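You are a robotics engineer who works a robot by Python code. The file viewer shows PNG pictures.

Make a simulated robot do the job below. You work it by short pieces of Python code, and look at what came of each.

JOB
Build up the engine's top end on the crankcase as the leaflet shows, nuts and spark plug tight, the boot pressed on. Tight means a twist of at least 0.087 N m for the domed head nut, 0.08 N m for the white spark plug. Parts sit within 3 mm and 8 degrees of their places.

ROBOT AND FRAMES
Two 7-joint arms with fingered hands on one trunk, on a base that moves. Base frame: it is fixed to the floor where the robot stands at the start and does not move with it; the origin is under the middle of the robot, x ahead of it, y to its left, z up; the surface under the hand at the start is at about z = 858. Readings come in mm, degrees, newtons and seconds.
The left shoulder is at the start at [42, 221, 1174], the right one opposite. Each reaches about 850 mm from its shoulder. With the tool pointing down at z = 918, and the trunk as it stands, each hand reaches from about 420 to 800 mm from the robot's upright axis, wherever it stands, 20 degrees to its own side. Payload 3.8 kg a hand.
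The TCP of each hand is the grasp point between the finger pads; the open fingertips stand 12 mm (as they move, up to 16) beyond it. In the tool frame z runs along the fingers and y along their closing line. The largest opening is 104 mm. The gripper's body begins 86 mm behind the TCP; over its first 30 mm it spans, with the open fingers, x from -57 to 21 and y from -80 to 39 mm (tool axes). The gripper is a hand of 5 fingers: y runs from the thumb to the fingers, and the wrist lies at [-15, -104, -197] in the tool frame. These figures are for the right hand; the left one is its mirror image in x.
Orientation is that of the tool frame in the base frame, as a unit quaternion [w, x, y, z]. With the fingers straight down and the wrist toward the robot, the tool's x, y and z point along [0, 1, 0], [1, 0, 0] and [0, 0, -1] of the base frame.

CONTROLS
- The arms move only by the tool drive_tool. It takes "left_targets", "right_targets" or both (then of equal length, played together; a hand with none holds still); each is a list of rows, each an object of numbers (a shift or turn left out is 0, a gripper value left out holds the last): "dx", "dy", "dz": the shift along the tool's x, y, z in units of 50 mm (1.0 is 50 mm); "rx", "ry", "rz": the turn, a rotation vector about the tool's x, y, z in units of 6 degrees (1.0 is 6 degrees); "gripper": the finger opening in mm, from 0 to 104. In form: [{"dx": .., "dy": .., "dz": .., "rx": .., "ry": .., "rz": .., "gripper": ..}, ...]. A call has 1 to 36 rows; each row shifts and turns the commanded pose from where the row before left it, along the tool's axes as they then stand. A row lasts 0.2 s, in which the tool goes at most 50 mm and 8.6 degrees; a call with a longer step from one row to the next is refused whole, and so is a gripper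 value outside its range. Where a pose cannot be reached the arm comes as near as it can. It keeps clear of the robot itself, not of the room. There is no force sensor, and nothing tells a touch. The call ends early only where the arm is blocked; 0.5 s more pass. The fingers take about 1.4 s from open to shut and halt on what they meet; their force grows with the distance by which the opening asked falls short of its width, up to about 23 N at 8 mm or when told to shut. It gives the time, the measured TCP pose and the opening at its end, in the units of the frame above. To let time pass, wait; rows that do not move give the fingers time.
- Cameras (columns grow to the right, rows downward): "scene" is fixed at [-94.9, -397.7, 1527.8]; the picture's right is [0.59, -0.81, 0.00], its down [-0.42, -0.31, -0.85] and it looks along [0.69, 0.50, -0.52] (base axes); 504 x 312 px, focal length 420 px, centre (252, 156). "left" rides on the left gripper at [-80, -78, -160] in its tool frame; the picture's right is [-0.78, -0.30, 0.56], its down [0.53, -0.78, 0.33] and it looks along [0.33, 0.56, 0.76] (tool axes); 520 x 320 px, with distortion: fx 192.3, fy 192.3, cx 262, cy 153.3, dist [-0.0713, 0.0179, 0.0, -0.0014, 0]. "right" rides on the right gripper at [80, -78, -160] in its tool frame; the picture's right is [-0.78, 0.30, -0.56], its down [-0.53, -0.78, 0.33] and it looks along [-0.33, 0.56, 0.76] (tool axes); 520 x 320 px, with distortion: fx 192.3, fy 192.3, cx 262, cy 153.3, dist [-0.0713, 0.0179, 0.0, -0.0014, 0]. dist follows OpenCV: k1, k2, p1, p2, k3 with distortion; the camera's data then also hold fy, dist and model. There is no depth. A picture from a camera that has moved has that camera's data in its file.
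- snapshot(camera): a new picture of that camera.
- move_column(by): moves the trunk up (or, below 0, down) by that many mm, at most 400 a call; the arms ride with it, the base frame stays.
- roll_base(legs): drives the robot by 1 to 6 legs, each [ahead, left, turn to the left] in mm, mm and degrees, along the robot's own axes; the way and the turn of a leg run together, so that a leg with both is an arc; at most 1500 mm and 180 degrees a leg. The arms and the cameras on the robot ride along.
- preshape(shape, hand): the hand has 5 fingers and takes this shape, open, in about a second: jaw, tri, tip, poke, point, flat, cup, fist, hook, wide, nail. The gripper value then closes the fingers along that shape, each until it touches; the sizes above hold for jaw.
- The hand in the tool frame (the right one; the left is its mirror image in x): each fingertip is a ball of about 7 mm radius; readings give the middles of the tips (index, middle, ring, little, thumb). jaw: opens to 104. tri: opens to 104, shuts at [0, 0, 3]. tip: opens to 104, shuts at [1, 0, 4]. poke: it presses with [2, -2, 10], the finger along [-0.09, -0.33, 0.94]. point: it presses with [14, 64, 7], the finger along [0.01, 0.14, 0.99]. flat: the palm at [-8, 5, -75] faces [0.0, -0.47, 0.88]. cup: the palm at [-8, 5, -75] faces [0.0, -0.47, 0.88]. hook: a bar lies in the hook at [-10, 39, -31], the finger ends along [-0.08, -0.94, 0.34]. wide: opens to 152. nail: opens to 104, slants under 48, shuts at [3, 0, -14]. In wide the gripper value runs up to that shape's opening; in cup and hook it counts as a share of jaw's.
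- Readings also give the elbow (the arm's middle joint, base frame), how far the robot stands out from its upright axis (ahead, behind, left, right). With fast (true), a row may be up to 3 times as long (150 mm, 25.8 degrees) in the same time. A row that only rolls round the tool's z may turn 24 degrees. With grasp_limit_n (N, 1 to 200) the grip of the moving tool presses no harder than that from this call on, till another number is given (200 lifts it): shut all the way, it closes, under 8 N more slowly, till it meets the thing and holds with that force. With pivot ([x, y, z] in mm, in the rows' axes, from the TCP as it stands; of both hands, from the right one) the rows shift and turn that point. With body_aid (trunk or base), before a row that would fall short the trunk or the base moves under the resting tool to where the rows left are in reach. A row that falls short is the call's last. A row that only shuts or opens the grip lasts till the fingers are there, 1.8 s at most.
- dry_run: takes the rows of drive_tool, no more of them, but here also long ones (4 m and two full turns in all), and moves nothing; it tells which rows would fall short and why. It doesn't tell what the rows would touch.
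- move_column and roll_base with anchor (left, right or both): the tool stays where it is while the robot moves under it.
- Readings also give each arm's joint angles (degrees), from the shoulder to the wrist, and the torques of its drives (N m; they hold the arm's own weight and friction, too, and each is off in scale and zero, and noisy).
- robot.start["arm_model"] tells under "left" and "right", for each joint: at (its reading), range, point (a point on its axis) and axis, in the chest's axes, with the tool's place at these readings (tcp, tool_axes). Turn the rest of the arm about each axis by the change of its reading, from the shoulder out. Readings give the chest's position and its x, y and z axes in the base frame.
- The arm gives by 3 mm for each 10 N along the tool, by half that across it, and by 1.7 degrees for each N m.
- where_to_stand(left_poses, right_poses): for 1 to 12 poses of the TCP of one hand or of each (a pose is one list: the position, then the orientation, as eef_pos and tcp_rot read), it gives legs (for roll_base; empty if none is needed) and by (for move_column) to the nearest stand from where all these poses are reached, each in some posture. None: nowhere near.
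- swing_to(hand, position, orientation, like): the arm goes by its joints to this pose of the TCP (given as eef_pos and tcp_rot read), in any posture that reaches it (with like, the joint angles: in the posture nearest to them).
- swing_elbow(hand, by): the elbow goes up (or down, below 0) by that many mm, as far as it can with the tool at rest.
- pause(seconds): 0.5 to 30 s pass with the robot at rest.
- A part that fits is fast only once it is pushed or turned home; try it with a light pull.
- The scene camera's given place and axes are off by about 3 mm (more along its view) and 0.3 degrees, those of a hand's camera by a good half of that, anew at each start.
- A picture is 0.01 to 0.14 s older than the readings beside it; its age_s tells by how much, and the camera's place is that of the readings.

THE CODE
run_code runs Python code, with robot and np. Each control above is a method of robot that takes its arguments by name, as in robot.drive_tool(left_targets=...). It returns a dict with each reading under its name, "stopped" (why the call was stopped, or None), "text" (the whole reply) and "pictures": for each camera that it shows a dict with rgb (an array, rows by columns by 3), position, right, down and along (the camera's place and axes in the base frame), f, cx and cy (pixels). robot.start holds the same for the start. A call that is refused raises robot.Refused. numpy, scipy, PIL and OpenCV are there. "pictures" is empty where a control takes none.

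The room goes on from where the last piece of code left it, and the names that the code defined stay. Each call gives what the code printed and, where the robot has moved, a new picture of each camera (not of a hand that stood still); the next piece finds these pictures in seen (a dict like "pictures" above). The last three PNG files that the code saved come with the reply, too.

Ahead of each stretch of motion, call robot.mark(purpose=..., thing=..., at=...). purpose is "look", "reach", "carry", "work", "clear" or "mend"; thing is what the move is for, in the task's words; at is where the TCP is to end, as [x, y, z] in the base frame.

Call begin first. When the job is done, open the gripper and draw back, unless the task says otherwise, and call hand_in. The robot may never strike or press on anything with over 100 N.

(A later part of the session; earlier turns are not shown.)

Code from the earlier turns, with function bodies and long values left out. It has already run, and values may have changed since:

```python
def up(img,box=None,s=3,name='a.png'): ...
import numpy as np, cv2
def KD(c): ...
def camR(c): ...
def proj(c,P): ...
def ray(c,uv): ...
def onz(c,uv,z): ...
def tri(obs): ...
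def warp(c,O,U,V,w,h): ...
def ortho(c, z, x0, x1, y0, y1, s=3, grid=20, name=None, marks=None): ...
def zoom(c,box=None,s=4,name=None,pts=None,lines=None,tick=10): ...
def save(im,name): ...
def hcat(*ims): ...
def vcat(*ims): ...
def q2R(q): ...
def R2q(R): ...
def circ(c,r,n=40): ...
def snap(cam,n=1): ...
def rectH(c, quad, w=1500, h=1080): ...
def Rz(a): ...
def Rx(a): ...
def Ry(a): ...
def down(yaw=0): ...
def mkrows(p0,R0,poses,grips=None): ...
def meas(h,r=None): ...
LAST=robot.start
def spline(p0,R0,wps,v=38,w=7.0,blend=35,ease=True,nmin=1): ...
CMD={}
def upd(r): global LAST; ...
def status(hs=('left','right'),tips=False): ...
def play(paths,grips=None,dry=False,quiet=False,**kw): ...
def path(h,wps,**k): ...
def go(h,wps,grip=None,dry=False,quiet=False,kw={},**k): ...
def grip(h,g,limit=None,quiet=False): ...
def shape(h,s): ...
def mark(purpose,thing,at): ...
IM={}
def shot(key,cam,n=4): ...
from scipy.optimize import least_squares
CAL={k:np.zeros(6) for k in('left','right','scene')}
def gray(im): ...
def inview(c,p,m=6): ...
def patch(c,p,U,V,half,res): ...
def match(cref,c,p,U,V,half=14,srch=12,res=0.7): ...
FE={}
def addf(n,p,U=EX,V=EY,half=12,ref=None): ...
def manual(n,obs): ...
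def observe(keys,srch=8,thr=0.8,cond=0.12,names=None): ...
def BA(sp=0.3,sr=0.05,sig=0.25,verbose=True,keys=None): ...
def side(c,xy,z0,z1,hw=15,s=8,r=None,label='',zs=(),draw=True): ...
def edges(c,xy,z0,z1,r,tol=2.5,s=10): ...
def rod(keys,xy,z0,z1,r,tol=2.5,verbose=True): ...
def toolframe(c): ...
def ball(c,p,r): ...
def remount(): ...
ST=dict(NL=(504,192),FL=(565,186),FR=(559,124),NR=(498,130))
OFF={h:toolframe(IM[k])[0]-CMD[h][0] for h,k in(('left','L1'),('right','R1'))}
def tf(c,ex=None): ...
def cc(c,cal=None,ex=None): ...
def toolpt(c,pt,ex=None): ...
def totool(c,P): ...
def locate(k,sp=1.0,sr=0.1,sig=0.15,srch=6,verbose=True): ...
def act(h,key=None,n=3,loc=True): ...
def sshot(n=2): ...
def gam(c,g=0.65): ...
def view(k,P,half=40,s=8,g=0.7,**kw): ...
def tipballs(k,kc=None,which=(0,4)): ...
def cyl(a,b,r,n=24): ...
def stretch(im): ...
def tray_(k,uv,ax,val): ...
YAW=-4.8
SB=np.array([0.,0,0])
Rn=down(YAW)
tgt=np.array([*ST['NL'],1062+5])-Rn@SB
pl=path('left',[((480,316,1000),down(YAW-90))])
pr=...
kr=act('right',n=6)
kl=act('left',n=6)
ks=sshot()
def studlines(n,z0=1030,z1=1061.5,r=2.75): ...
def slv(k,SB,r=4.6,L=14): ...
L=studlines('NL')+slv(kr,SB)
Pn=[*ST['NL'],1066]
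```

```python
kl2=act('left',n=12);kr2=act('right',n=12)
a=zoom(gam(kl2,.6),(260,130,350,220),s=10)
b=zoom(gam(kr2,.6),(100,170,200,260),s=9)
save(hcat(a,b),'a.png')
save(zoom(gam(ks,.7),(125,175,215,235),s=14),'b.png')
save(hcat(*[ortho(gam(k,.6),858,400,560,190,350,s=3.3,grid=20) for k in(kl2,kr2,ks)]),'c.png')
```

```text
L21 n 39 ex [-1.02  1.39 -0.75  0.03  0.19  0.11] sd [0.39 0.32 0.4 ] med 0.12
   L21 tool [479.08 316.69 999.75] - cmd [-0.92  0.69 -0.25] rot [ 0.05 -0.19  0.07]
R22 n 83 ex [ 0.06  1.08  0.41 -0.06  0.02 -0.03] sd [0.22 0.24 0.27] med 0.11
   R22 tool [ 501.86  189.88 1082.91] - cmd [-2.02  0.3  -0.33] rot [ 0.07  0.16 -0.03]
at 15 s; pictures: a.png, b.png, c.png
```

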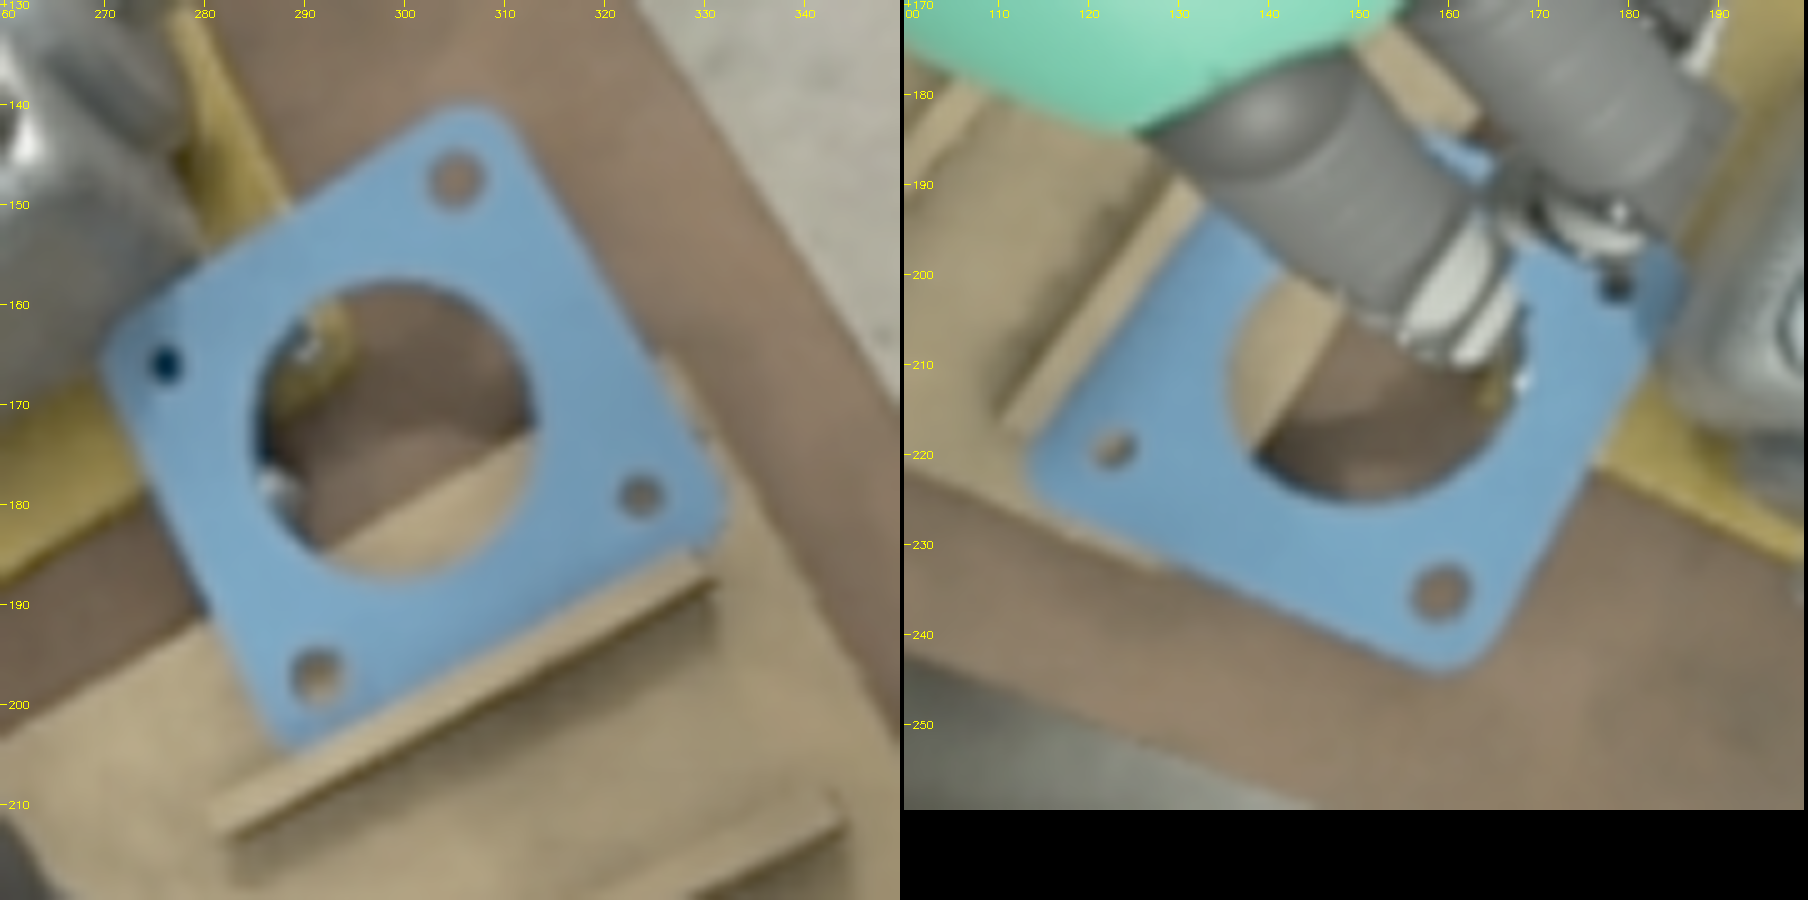

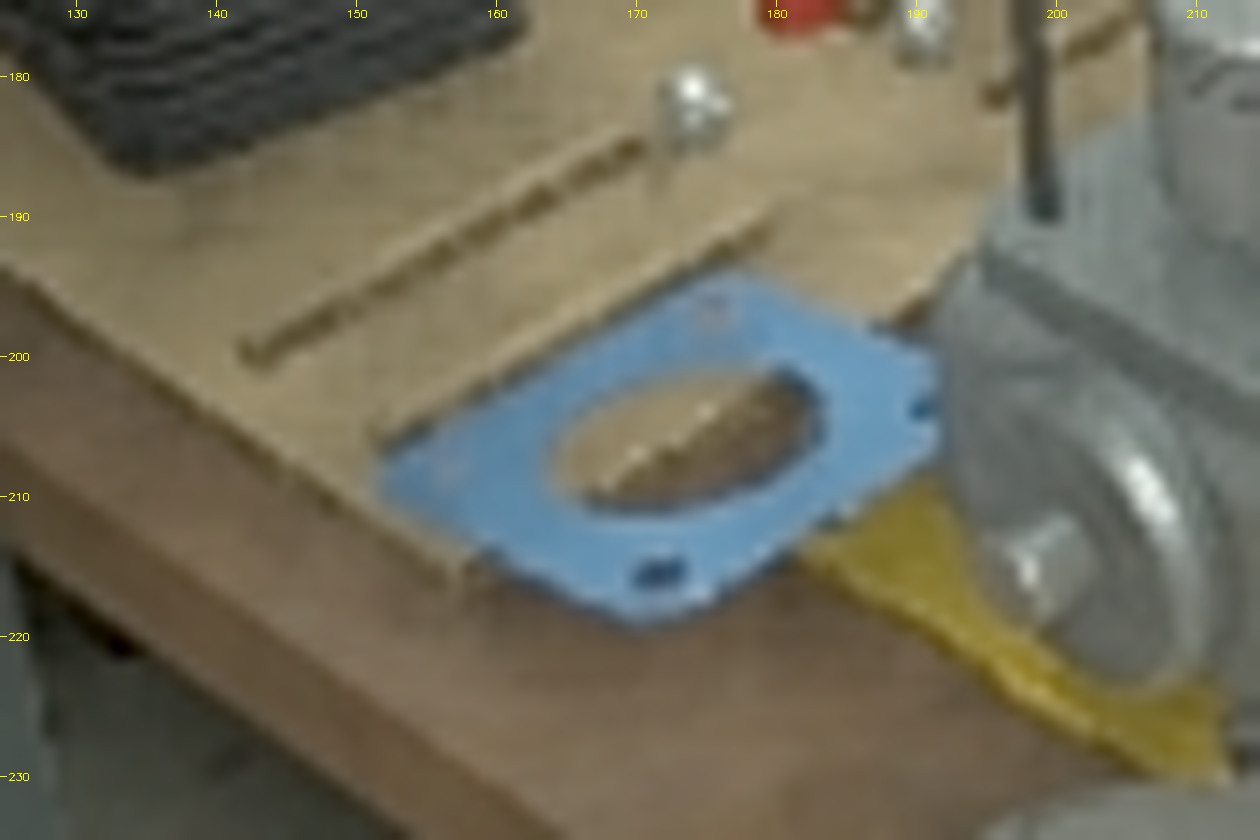

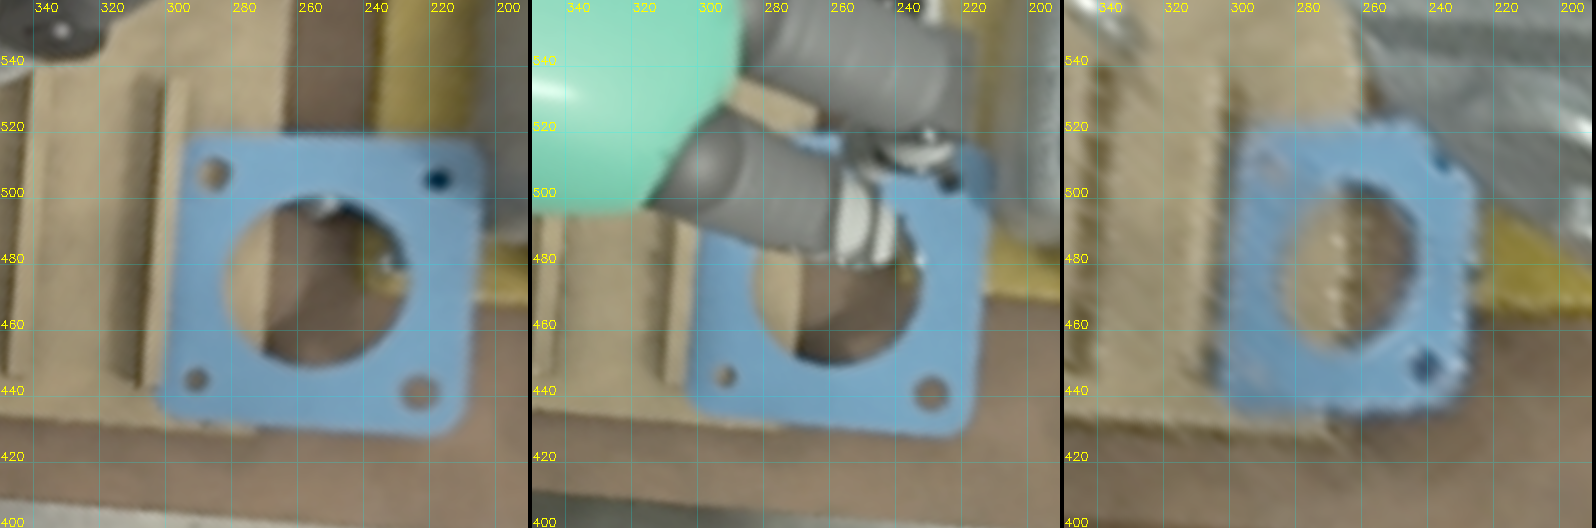

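```python
lib8 = r'''
from scipy.ndimage import map_coordinates
def gasket_pts(half=43,rc=7,rb=25.5,rbig=5.25,rsm=3.75,n=1):
    """outline points and outward normals (from plate to void), in the plate's frame; big holes at (+,-) and (-,+)"""
    P=[];N=[]
    for a in range(4):
        Q=Rz(90*a)[:2,:2]
        for t in np.linspace(-half+rc+2,half-rc-2,14): P.append(Q@[half,t]);N.append(Q@[1,0])
    for a in np.linspace(0,2*np.pi,40,endpoint=False):
        u=np.array([np.cos(a),np.sin(a)]);P.append(rb*u);N.append(-u)
    for cx,cy in[(31,-31),(-31,31),(31,31),(-31,-31)]:
        r=rbig if cx*cy<0 else rsm
        for a in np.linspace(0,2*np.pi,10,endpoint=False):
            u=np.array([np.cos(a),np.sin(a)]);P.append([cx,cy]+r*u);N.append(-u)
    P=np.array(P);N=np.array(N);z=np.zeros((len(P),1));return np.hstack([P,z]),np.hstack([N,z])
def blueness(im):
    im=im.astype(np.float32);return (im[...,2]-im[...,0])
def orangeness(im):
    im=im.astype(np.float32);return (im[...,0]-im[...,1])*1.5-0.3*(im[...,1]-im[...,2])
def poseR(x): return Rz(x[5])@Rx(x[3])@Ry(x[4])
def fitplate(keys,x0,P,N,feat,rng=(5,3,2,1.5),thr=6,prior=None,verbose=True,mask=None):
    x=np.array(x0,float);C={k:cc(k) for k in keys};F={k:cv2.GaussianBlur(feat(C[k]['rgb']),(0,0),.5) for k in keys}
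    for R_ in rng:
        obs=[];W=x[:3]+P@poseR(x).T;WN=N@poseR(x).T
        for k in keys:
            u=proj(C[k],W);n=proj(C[k],W+WN*.5)-u
            tg=proj(C[k],W+np.cross(WN,poseR(x)[:,2])*.5)-u;tg/=np.linalg.norm(tg,axis=1,keepdims=True)
            n-=tg*(n*tg).sum(1,keepdims=True);n/=np.linalg.norm(n,axis=1,keepdims=True)
            t=np.arange(-R_-1,R_+1.01,.1);S=u[:,None]+n[:,None]*t[None,:,None]
            v=map_coordinates(F[k],[S[...,1],S[...,0]],order=3,mode='nearest');g=-np.gradient(v,.1,axis=1)
            g[:,:10]=0;g[:,-10:]=0;j=g.argmax(1);gm=g.max(1);ok=(gm>thr)&(j>10)&(j<len(t)-11)
            h,w=F[k].shape;ok&=(u[:,0]>2)&(u[:,0]<w-3)&(u[:,1]>2)&(u[:,1]<h-3)
            if mask is not None: ok&=mask(k,u)
            obs.append((k,ok,u+n*t[j][:,None],n))
        def res(x):
            W=x[:3]+P@poseR(x).T
            r=[((proj(C[k],W[ok])-q[ok])*n[ok]).sum(1) for k,ok,q,n in obs]
            if prior is not None: r.append((x-np.array(x0))/np.array(prior)*.25)
            return np.concatenate(r)
        s=least_squares(res,x,loss='soft_l1',f_scale=.3);x=s.x
    if verbose: print('plate',x,'n',[(k,int(ok.sum())) for k,ok,q,n in obs],'med %.2f'%np.median(np.abs(s.fun)),'sd',.25*np.sqrt(np.diag(np.linalg.inv(s.jac.T@s.jac))))
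    return x
def plateW(x,P): return x[:3]+np.array(P,float)@poseR(x).T
def dots(im_c,P,box,s,g=.7):
    c=gam(im_c,g);im=zoom(c,box,s=s)
    for q in proj(c,P): cv2.circle(im,(int(round((q[0]-max(int(box[0]),0)+.5)*s-.5)),int(round((q[1]-max(int(box[1]),0)+.5)*s-.5))),1,(255,0,255),-1)
    return im
def dview(k,P,s=6,m=10,g=.7):
    u=proj(cc(k),P);return dots(k,P,(u[:,0].min()-m,u[:,1].min()-m,u[:,0].max()+m,u[:,1].max()+m),s,g)
'''
open('lib8.py','w').write(lib8); exec(lib8)
print(observe([kl2,kr2,ks],srch=3))
for n in('bg1','bg2','bg3','bg4'):
    FE[n]['auto']=False
    for k in list(FE[n]['obs']):
        if k not in('S0','S1','L0','L1','R0','R1'): FE[n]['obs'].pop(k)
rw=BA(sp=0.8,sr=0.08,sig=0.15,verbose=False);print(CAL)
GP,GN=gasket_pts()
x=fitplate(['L1','L0','S1'],[480.5,312.7,865,0,0,YAW],GP,GN,blueness)
GX=fitplate([kl2,kr2,ks],[474,259,862,8,0,YAW+90][:3]+[0,8,YAW+90],GP,GN,blueness,rng=(6,4,3,2,1.5))
print('normal',poseR(GX)[:,2]);print(plateW(GX,[[43,43,0],[43,-43,0],[-43,-43,0],[-43,43,0]]))
W=plateW(GX,GP)
save(hcat(dview(kl2,W,7),dview(kr2,W,7),dview(ks,W,8)),'a.png')
print(onz(cc(kl2),(287.5,179),858))
```

```text
{'L21': 39, 'R22': 83, 'S20': 63}
{'left': array([ 0.75, -1.62,  1.85, -0.01,  0.06, -0.08]), 'right': array([ 1.06,  0.12, -2.12, -0.2 ,  0.03, -0.16]), 'scene': array([ 0.76, -2.02,  5.93,  0.04,  0.25, -0.2 ])}
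plate [480.81 311.68 865.5    0.25  -0.54  -4.99] n [('L1', 136), ('L0', 136), ('S1', 132)] med 0.20 sd [0.06 0.07 0.15 0.21 0.21 0.11]
plate [473.75 256.78 865.23  -0.24   9.    85.04] n [('L21', 135), ('R22', 102), ('S20', 119)] med 0.29 sd [0.06 0.06 0.11 0.19 0.2  0.11]
normal [0.01 0.16 0.99]
[[434.61 302.81 858.32]
 [520.29 295.38 858.68]
 [512.89 210.76 872.13]
 [427.22 218.19 871.78]]
[498.29 251.72 858.  ]
at 15 s; pictures: a.png
```

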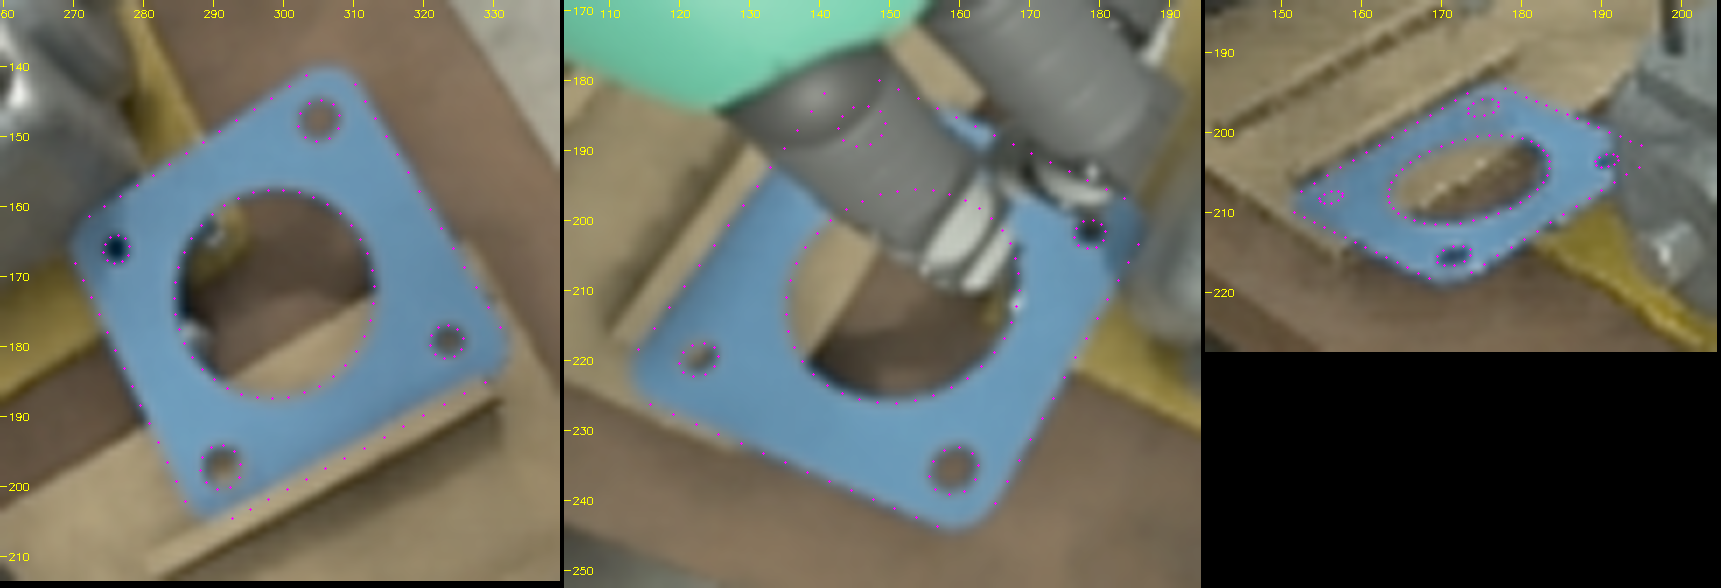

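```python
def toolplane(kh,kc,x=0,y0=-90,y1=90,z0=-130,z1=25,s=5,g=.55):
    c=gam(kc,g);p,R=tf(kh)
    im=warp(c,p+R@np.array([x,y1,z0]),-R[:,1]/s,R[:,2]/s,int((y1-y0)*s),int((z1-z0)*s)).copy();ov=im.copy()
    for y in range(y0,y1,10): u=int((y1-y)*s);cv2.line(ov,(u,0),(u,im.shape[0]),(0,255,255),1);cv2.putText(im,str(y),(u,10),0,.35,(255,255,0),1)
    for z in range(z0,z1,10): v=int((z-z0)*s);cv2.line(ov,(0,v),(im.shape[1],v),(0,255,255),1);cv2.putText(im,str(z),(0,v),0,.35,(255,255,0),1)
    return cv2.addWeighted(im,.85,ov,.15,0)
save(hcat(toolplane(kr2,kl2,0,s=4),toolplane('R15','S16',-20,s=4)),'a.png')
print(totool(kr2,cc(kl2)['position']),totool('R15',cc('S16')['position']))
save(hcat(ortho(gam('R15'),869.8,400,680,-200,40,s=3,grid=20),ortho(gam(ks),869.8,400,680,-200,40,s=3,grid=20)),'b.png')
save(hcat(ortho(gam('R1'),869.8,400,680,-200,40,s=3,grid=20),ortho(gam('R0'),869.8,400,680,-200,40,s=3,grid=20)),'c.png')
```

```text
[ 203.67 -112.61  -74.76] [-619.45 -227.83 -631.01]
at 15 s; pictures: a.png, b.png, c.png
```

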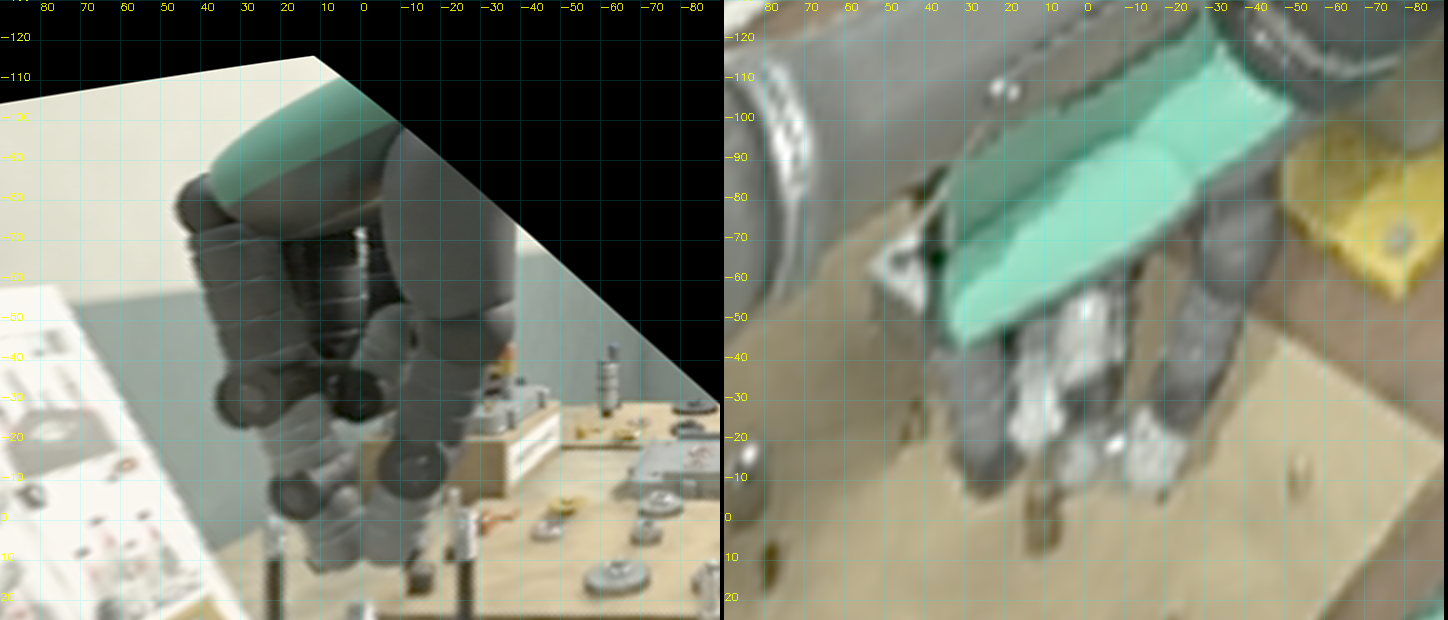

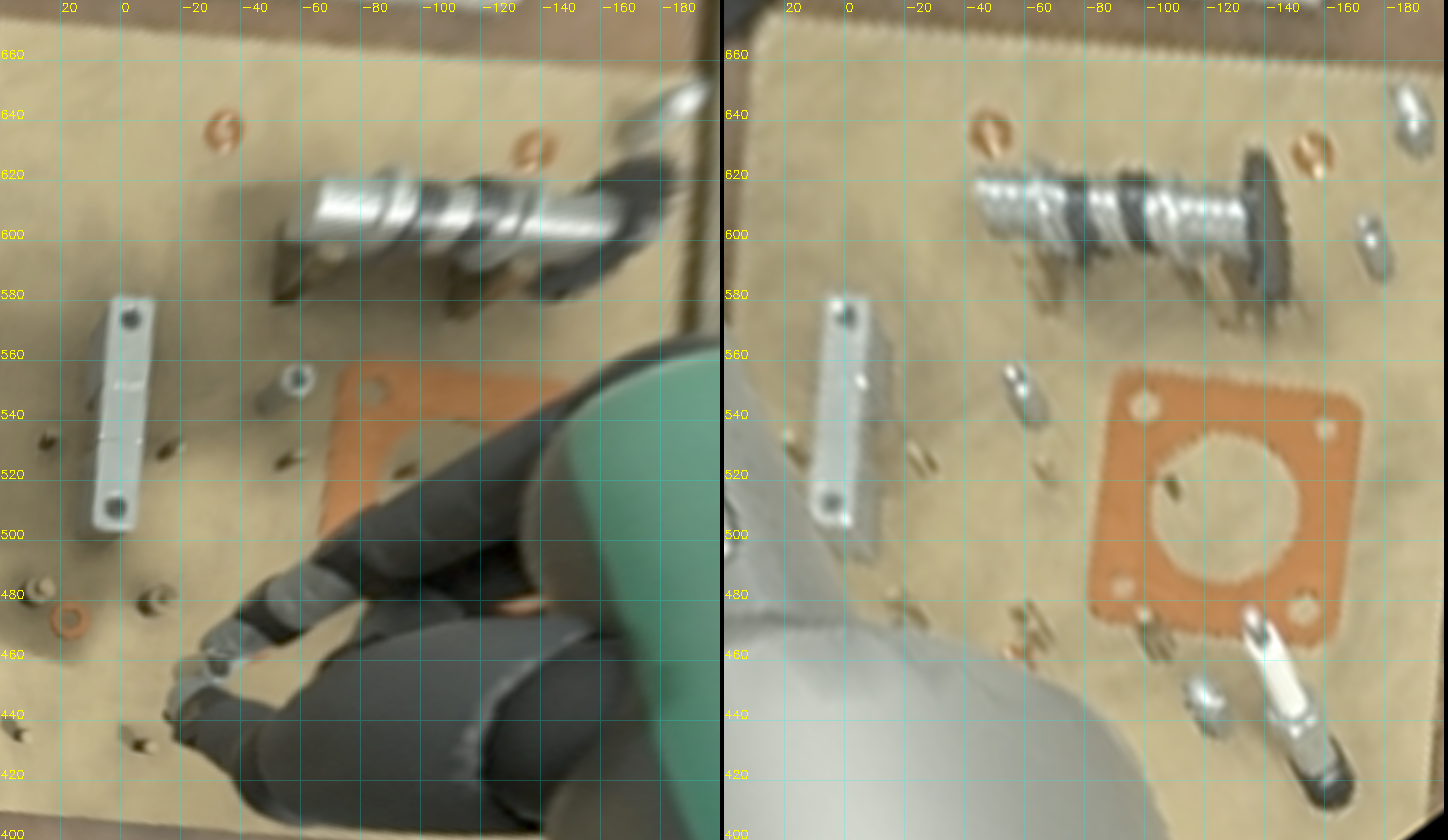

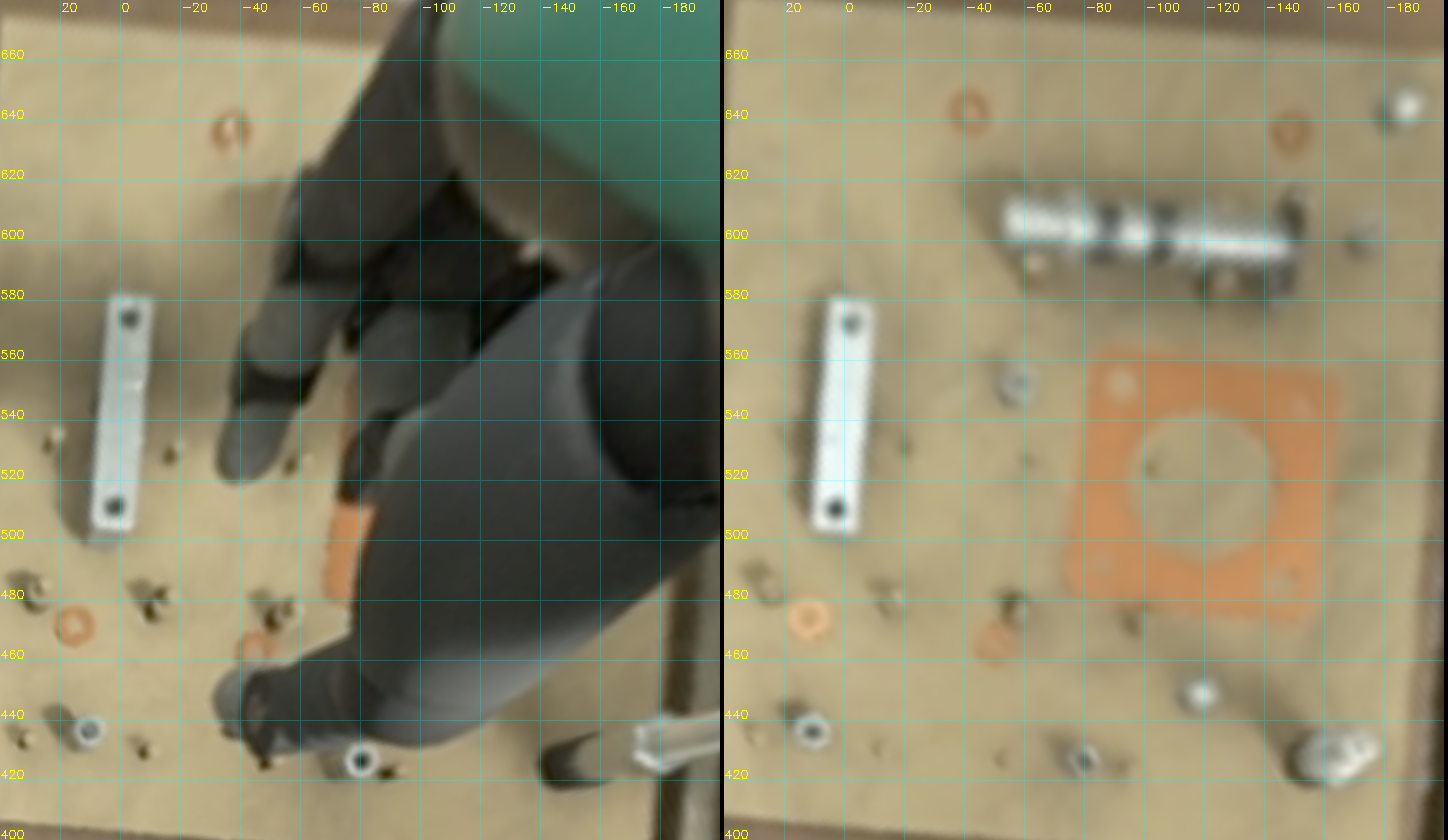

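```python
for n in ST:
    ST[n]=rod(['S0','L0','L1','R0'],ST[n],1015,1045,2.8,tol=1.5,verbose=False)
print(ST)
SL=np.array([426.3,-80.2]);Rg=down(5)
mark('reach','second dowel sleeve',[*SL,895])
go('right',[((480,130,1105),None),((432,-70,985),Rg),((SL[0]+1.5,SL[1],896),Rg)],grip=20,blend=50,kw=dict(grasp_limit_n=6))
print(LAST['right_fingertips'])
k=act('right',n=6);s=sshot()
L=[circ([*SL,869.8],4.6),circ([*SL,856],4.6)]
save(hcat(view(k,[*SL,880],35,11,lines=L+tipballs(k)),view(s,[*SL,880],30,12,lines=L+tipballs(k,s))),'a.png')
```

```text
{'NL': array([501.63, 190.66]), 'FL': array([563.46, 185.54]), 'FR': array([558.19, 123.49]), 'NR': array([496.37, 128.51])}
right pos [425.7 -80.6 895.2] err [-2.1 -0.4 -0.8] rot err [-0.17  0.15  0.11] grip 20.6 tip q [  95.   48. -104.  131. -138.   74.  -93.]
t 17.5 stopped None
[[-0.7, 16.3, 3.7], [-9.5, -3.8, -47.6], [-24.7, -6.9, -55.3], [-35.7, -8.2, -61.8], [0.0, -18.6, 3.1]]
R23 n 26 ex [-0.08 -0.31 -0.16 -0.04  0.02  0.03] sd [0.14 0.18 0.35] med 0.13
   R23 tool [425.62 -80.91 895.04] - cmd [-2.18 -0.71 -0.96] rot [0.13 0.12 0.07]
at 18 s; pictures: scene, right, a.png
```

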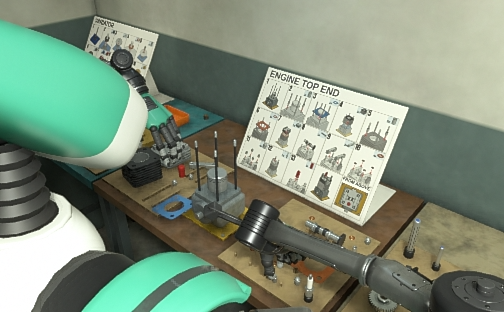

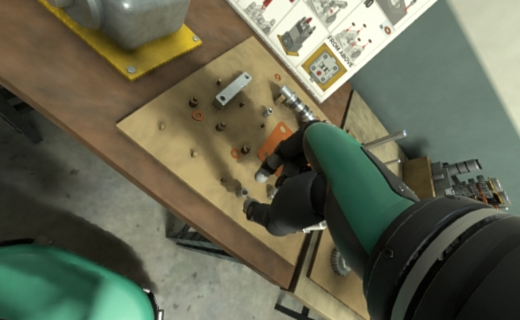

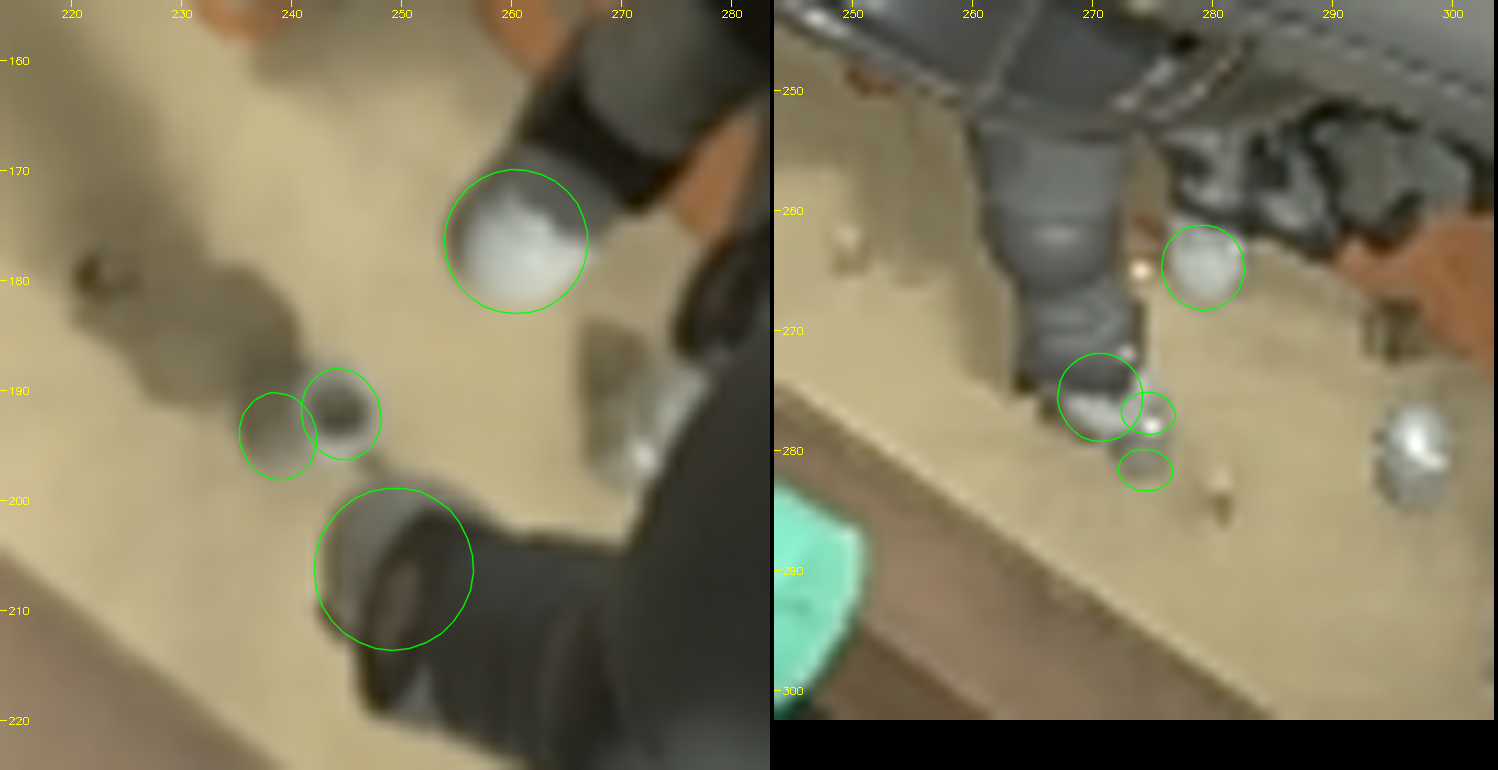

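```python
SL=onz(cc(k),(244.2,192.0),869.8)[:2];print(SL)
tgt=np.array([*SL,870.0])-Rg@np.array([0.2,-1.1,0])
mark('reach','second dowel sleeve',tgt)
go('right',[(tgt-OFF['right']+[0,0,12],None),(tgt-OFF['right'],None)],v=10,blend=5)
k0=act('right',n=6);print('sleeve in tool',totool(k0,[*SL,869.8]))
def still(h,g,limit=None,n=1):
    kw={} if limit is None else dict(grasp_limit_n=limit)
    r=upd(robot.drive_tool(**{h+'_targets':[dict(gripper=float(g))]*n},**kw));status((h,));T=r[h+'_fingertips'];print('   tips',T[0],T[1],T[4]);return r
still('right',0,6)
k=act('right',n=6)
L=[circ([*SL,869.8],4.6),circ([*SL,856],4.6)]
save(hcat(view(k0,[*SL,868],22,16,lines=L+tipballs(k0)),view(k,[*SL,868],22,16,lines=L+tipballs(k))),'a.png')
```

```text
[426.18 -79.72]
right pos [428.4 -79.4 871.4] err [-1.07 -0.28  0.44] rot err [-0.17  0.15  0.11] grip 20.6 tip q [  92.   47. -106.  129. -142.   73.  -92.]
t 18.7 stopped None
R25 n 22 ex [-0.19  0.05 -0.62 -0.08  0.   -0.03] sd [0.14 0.14 0.29] med 0.13
   R25 tool [428.21 -79.35 870.78] - cmd [-1.26 -0.23 -0.18] rot [0.07 0.16 0.01]
sleeve in tool [-0.2  -2.05  0.99]
right pos [428.2 -79.5 871.7] err [-1.27 -0.38  0.74] rot err [-0.08  0.08  0.11] grip 3.8 tip q [  92.   47. -106.  129. -142.   73.  -92.]
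t 20.2 stopped None
   tips [0.8, 9.2, 4.4] [-9.4, -3.3, -52.2] [0.4, -11.4, 2.7]
R26 n 22 ex [-0.21 -0.09 -0.63 -0.08  0.02 -0.03] sd [0.14 0.14 0.29] med 0.12
   R26 tool [427.99 -79.59 871.07] - cmd [-1.48 -0.48  0.11] rot [0.08 0.16 0.03]
at 20 s; pictures: scene, right, a.png
```

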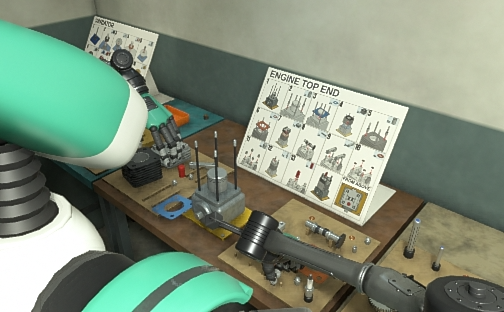

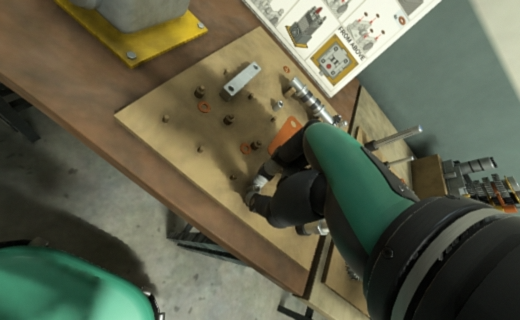

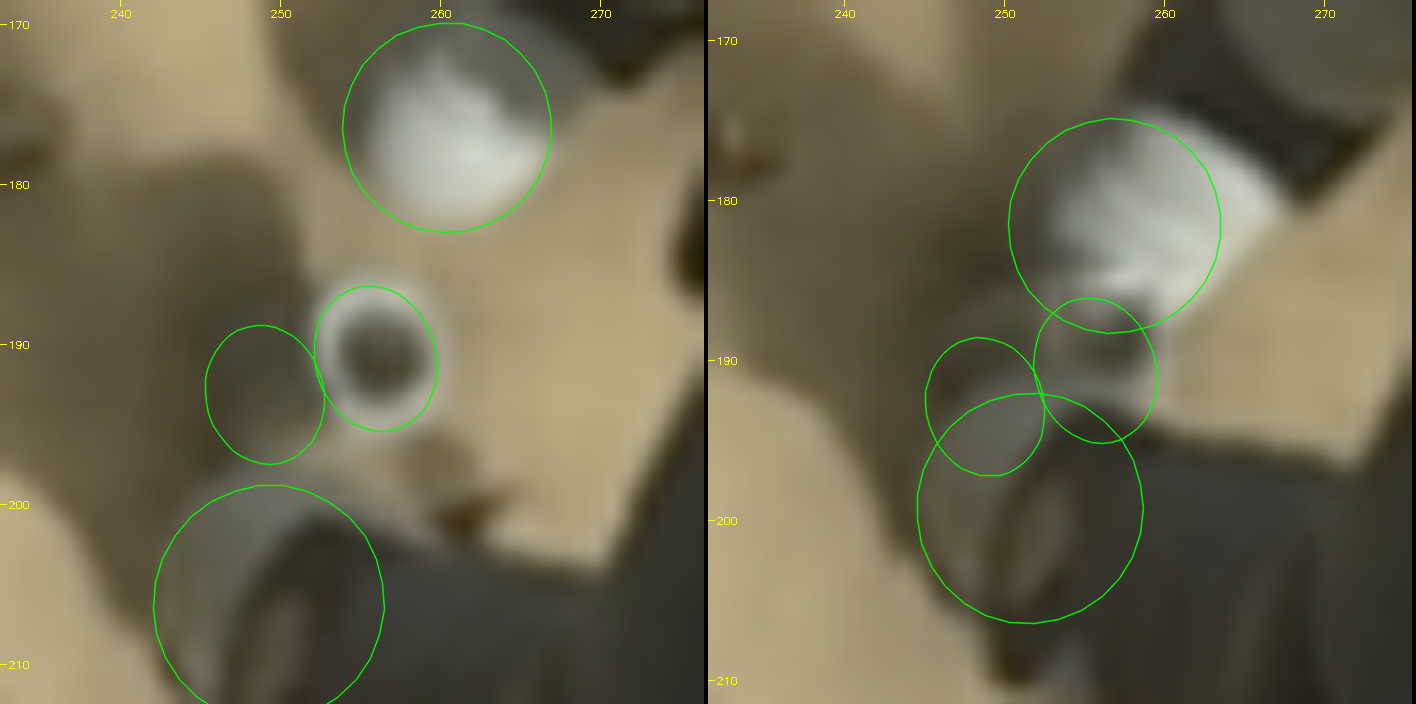

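```python
p=CMD['right'][0]+[-0.3,0,-2.4]
play({'right':[CMD['right'],(p,Rg),(p,Rg)]},{'right':[14,None,None]})
k0=act('right',n=6);print('sleeve in tool',totool(k0,[*SL,869.8]),LAST['right_fingertips'])
still('right',0,5)
k=act('right',n=6)
L=[circ([*SL,869.8],5),circ([*SL,856],5)]
save(hcat(view(k0,[*SL,868],22,16,lines=L+tipballs(k0)),view(k,[*SL,868],22,16,lines=L+tipballs(k))),'a.png')
```

```text
right pos [429.4 -79.8 870.6] err [ 0.23 -0.68  2.04] rot err [ 0.01 -0.16  0.11] grip 13.3 tip q [  92.   47. -106.  129. -143.   73.  -91.]
t 22.0 stopped None
R27 n 22 ex [-0.95  0.34 -0.6  -0.07  0.04 -0.01] sd [0.14 0.15 0.3 ] med 0.11
   R27 tool [428.45 -79.46 870.  ] - cmd [-0.73 -0.34  1.44] rot [ 0.12 -0.1  -0.04]
sleeve in tool [-0.07 -2.28  0.2 ] [[0.3, 13.7, 3.7], [-8.8, -2.4, -48.5], [-25.1, -6.6, -55.3], [-36.6, -8.0, -62.0], [0.3, -15.0, 3.3]]
right pos [429.9 -79.6 871.8] err [ 0.73 -0.48  3.24] rot err [ 0.09 -0.24  0.11] grip 1.1 tip q [  92.   47. -106.  129. -143.   73.  -91.]
t 22.7 stopped None
   tips [1.0, 10.8, 4.8] [-8.8, -2.4, -48.5] [-0.4, -9.9, 2.3]
R28 n 22 ex [-0.9   0.43 -0.89 -0.05 -0.05 -0.01] sd [0.13 0.15 0.29] med 0.11
   R28 tool [429.   -79.17 870.91] - cmd [-0.17 -0.05  2.36] rot [ 0.11 -0.26 -0.05]
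at 23 s; pictures: scene, a.png
```

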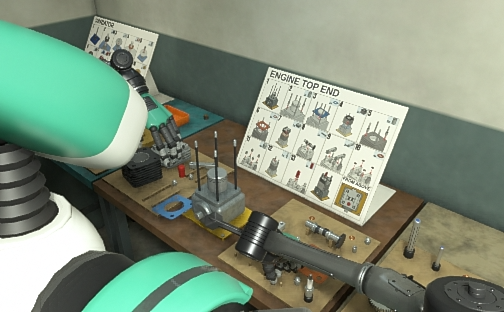

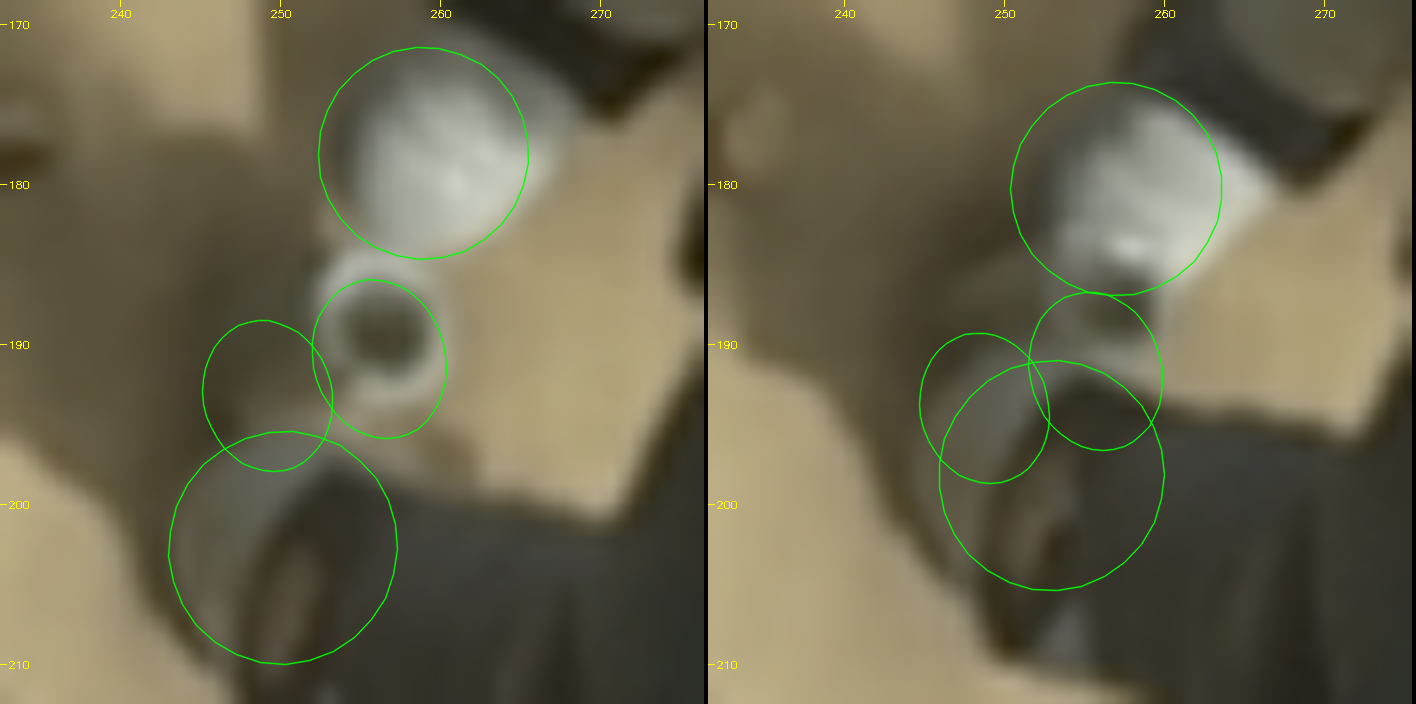

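```python
SL=onz(cc(k),(256.7,187.8),869.8)[:2];print(SL)
Rg=down(5)@Rx(-5)
tgt=np.array([*SL,866.2])-Rg@np.array([0.3,-0.7,3.6]);print(tgt)
off=np.array([-1.2,-0.3,-0.4])
pp=path('right',[(tgt-off,Rg)],w=3)
play({'right':[CMD['right']]+pp},{'right':[14]})
k0=act('right',n=6);print('sleeve in tool',totool(k0,[*SL,869.8]),LAST['right_fingertips'])
L=[circ([*SL,869.8],5),circ([*SL,856],5)]
save(view(k0,[*SL,868],22,16,lines=L+tipballs(k0)),'a.png')
```

```text
[430.33 -78.85]
[430.74 -79.12 869.85]
right pos [430.  -77.6 871. ] err [-1.94  1.22  0.75] rot err [0.16 0.22 0.36] grip 14.2 tip q [  92.   47. -108.  130. -150.   73.  -87.]
t 24.8 stopped None
R29 n 27 ex [-0.54 -0.84 -0.83 -0.04  0.05  0.  ] sd [0.15 0.15 0.29] med 0.13
   R29 tool [429.46 -78.44 870.17] - cmd [-2.48  0.37 -0.08] rot [0.27 0.14 0.22]
sleeve in tool [-0.49  0.8   0.43] [[0.7, 12.1, 3.1], [-7.9, -1.8, -49.3], [-25.0, -6.8, -56.8], [-36.2, -8.2, -63.3], [0.1, -11.6, 2.0]]
at 25 s; pictures: scene, right, a.png
```

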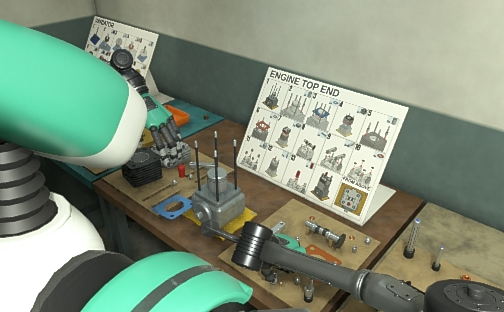

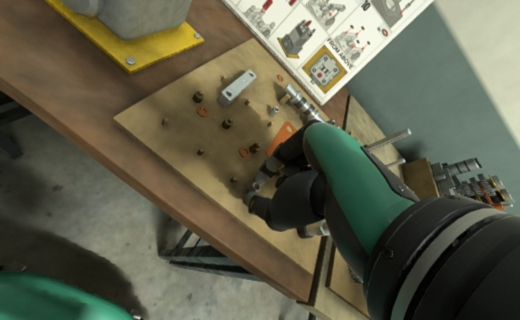

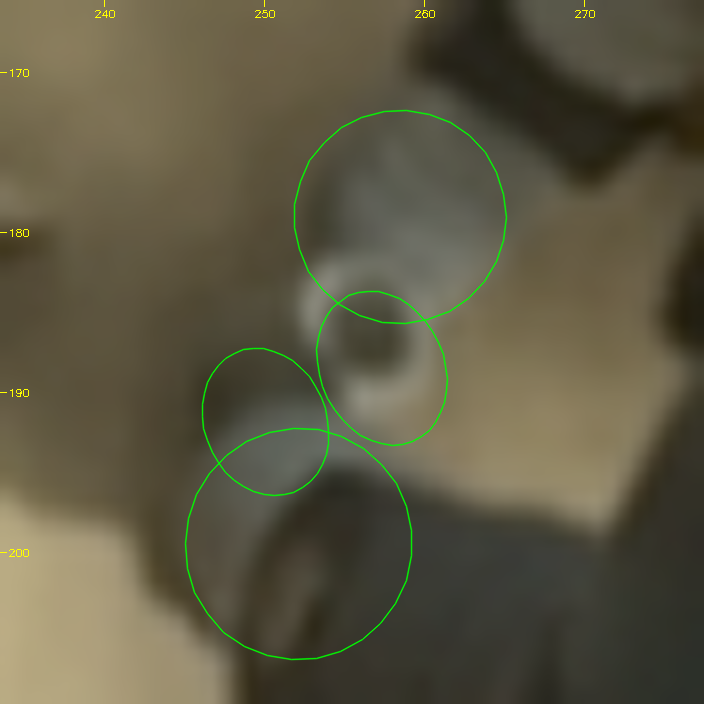

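```python
still('right',0,5)
k1=act('right',n=6)
mark('carry','second dowel sleeve',CMD['right'][0]+[0,0,18])
go('right',[(CMD['right'][0]+[0,0,18],None)],v=8)
print(LAST['right_fingertips'])
k2=act('right',n=6)
r=upd(robot.pause(seconds=2));print(r['right_gripper_width'],r['right_fingertips'])
k3=act('right',n=6);s=sshot()
B=(238,172,272,212)
save(hcat(*[stretch(zoom(gam(kk),B,s=14,tick=5)) for kk in(k1,k2,k3)]),'a.png')
```

```text
right pos [429.4 -77.1 871.2] err [-2.54  1.72  0.95] rot err [0.16 0.22 0.36] grip 4.4 tip q [  92.   48. -108.  131. -150.   73.  -87.]
t 26.1 stopped None
   tips [1.1, 7.9, 3.4] [-8.0, -4.1, -51.5] [-0.2, -9.4, 3.7]
R30 n 28 ex [-0.67 -1.26 -0.35 -0.08 -0.    0.06] sd [0.15 0.15 0.28] med 0.12
   R30 tool [428.73 -78.36 870.85] - cmd [-3.21  0.46  0.6 ] rot [0.31 0.19 0.24]
right pos [430.9 -80.2 887.5] err [-1.04 -1.38 -0.75] rot err [0.01 0.05 0.19] grip 4.8 tip q [  94.   48. -107.  132. -147.   74.  -89.]
t 27.2 stopped None
[[0.9, 8.8, 3.8], [-8.8, -2.9, -54.1], [-24.4, -6.2, -60.3], [-37.3, -7.5, -66.5], [-0.2, -9.4, 3.7]]
R31 n 34 ex [-0.13  0.54 -0.16 -0.06  0.03 -0.14] sd [0.14 0.14 0.28] med 0.11
   R31 tool [430.77 -79.66 887.34] - cmd [-1.17 -0.85 -0.91] rot [0.18 0.15 0.14]
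4.7 [[0.9, 8.8, 3.8], [-8.8, -2.9, -54.1], [-24.4, -6.2, -60.3], [-37.3, -7.5, -66.5], [-0.2, -9.4, 3.7]]
R32 n 33 ex [-0.2   0.55 -0.23 -0.06  0.03 -0.14] sd [0.14 0.15 0.29] med 0.11
   R32 tool [430.5  -79.45 886.97] - cmd [-1.44 -0.63 -1.28] rot [0.2  0.19 0.16]
at 29 s; pictures: scene, right, a.png
```

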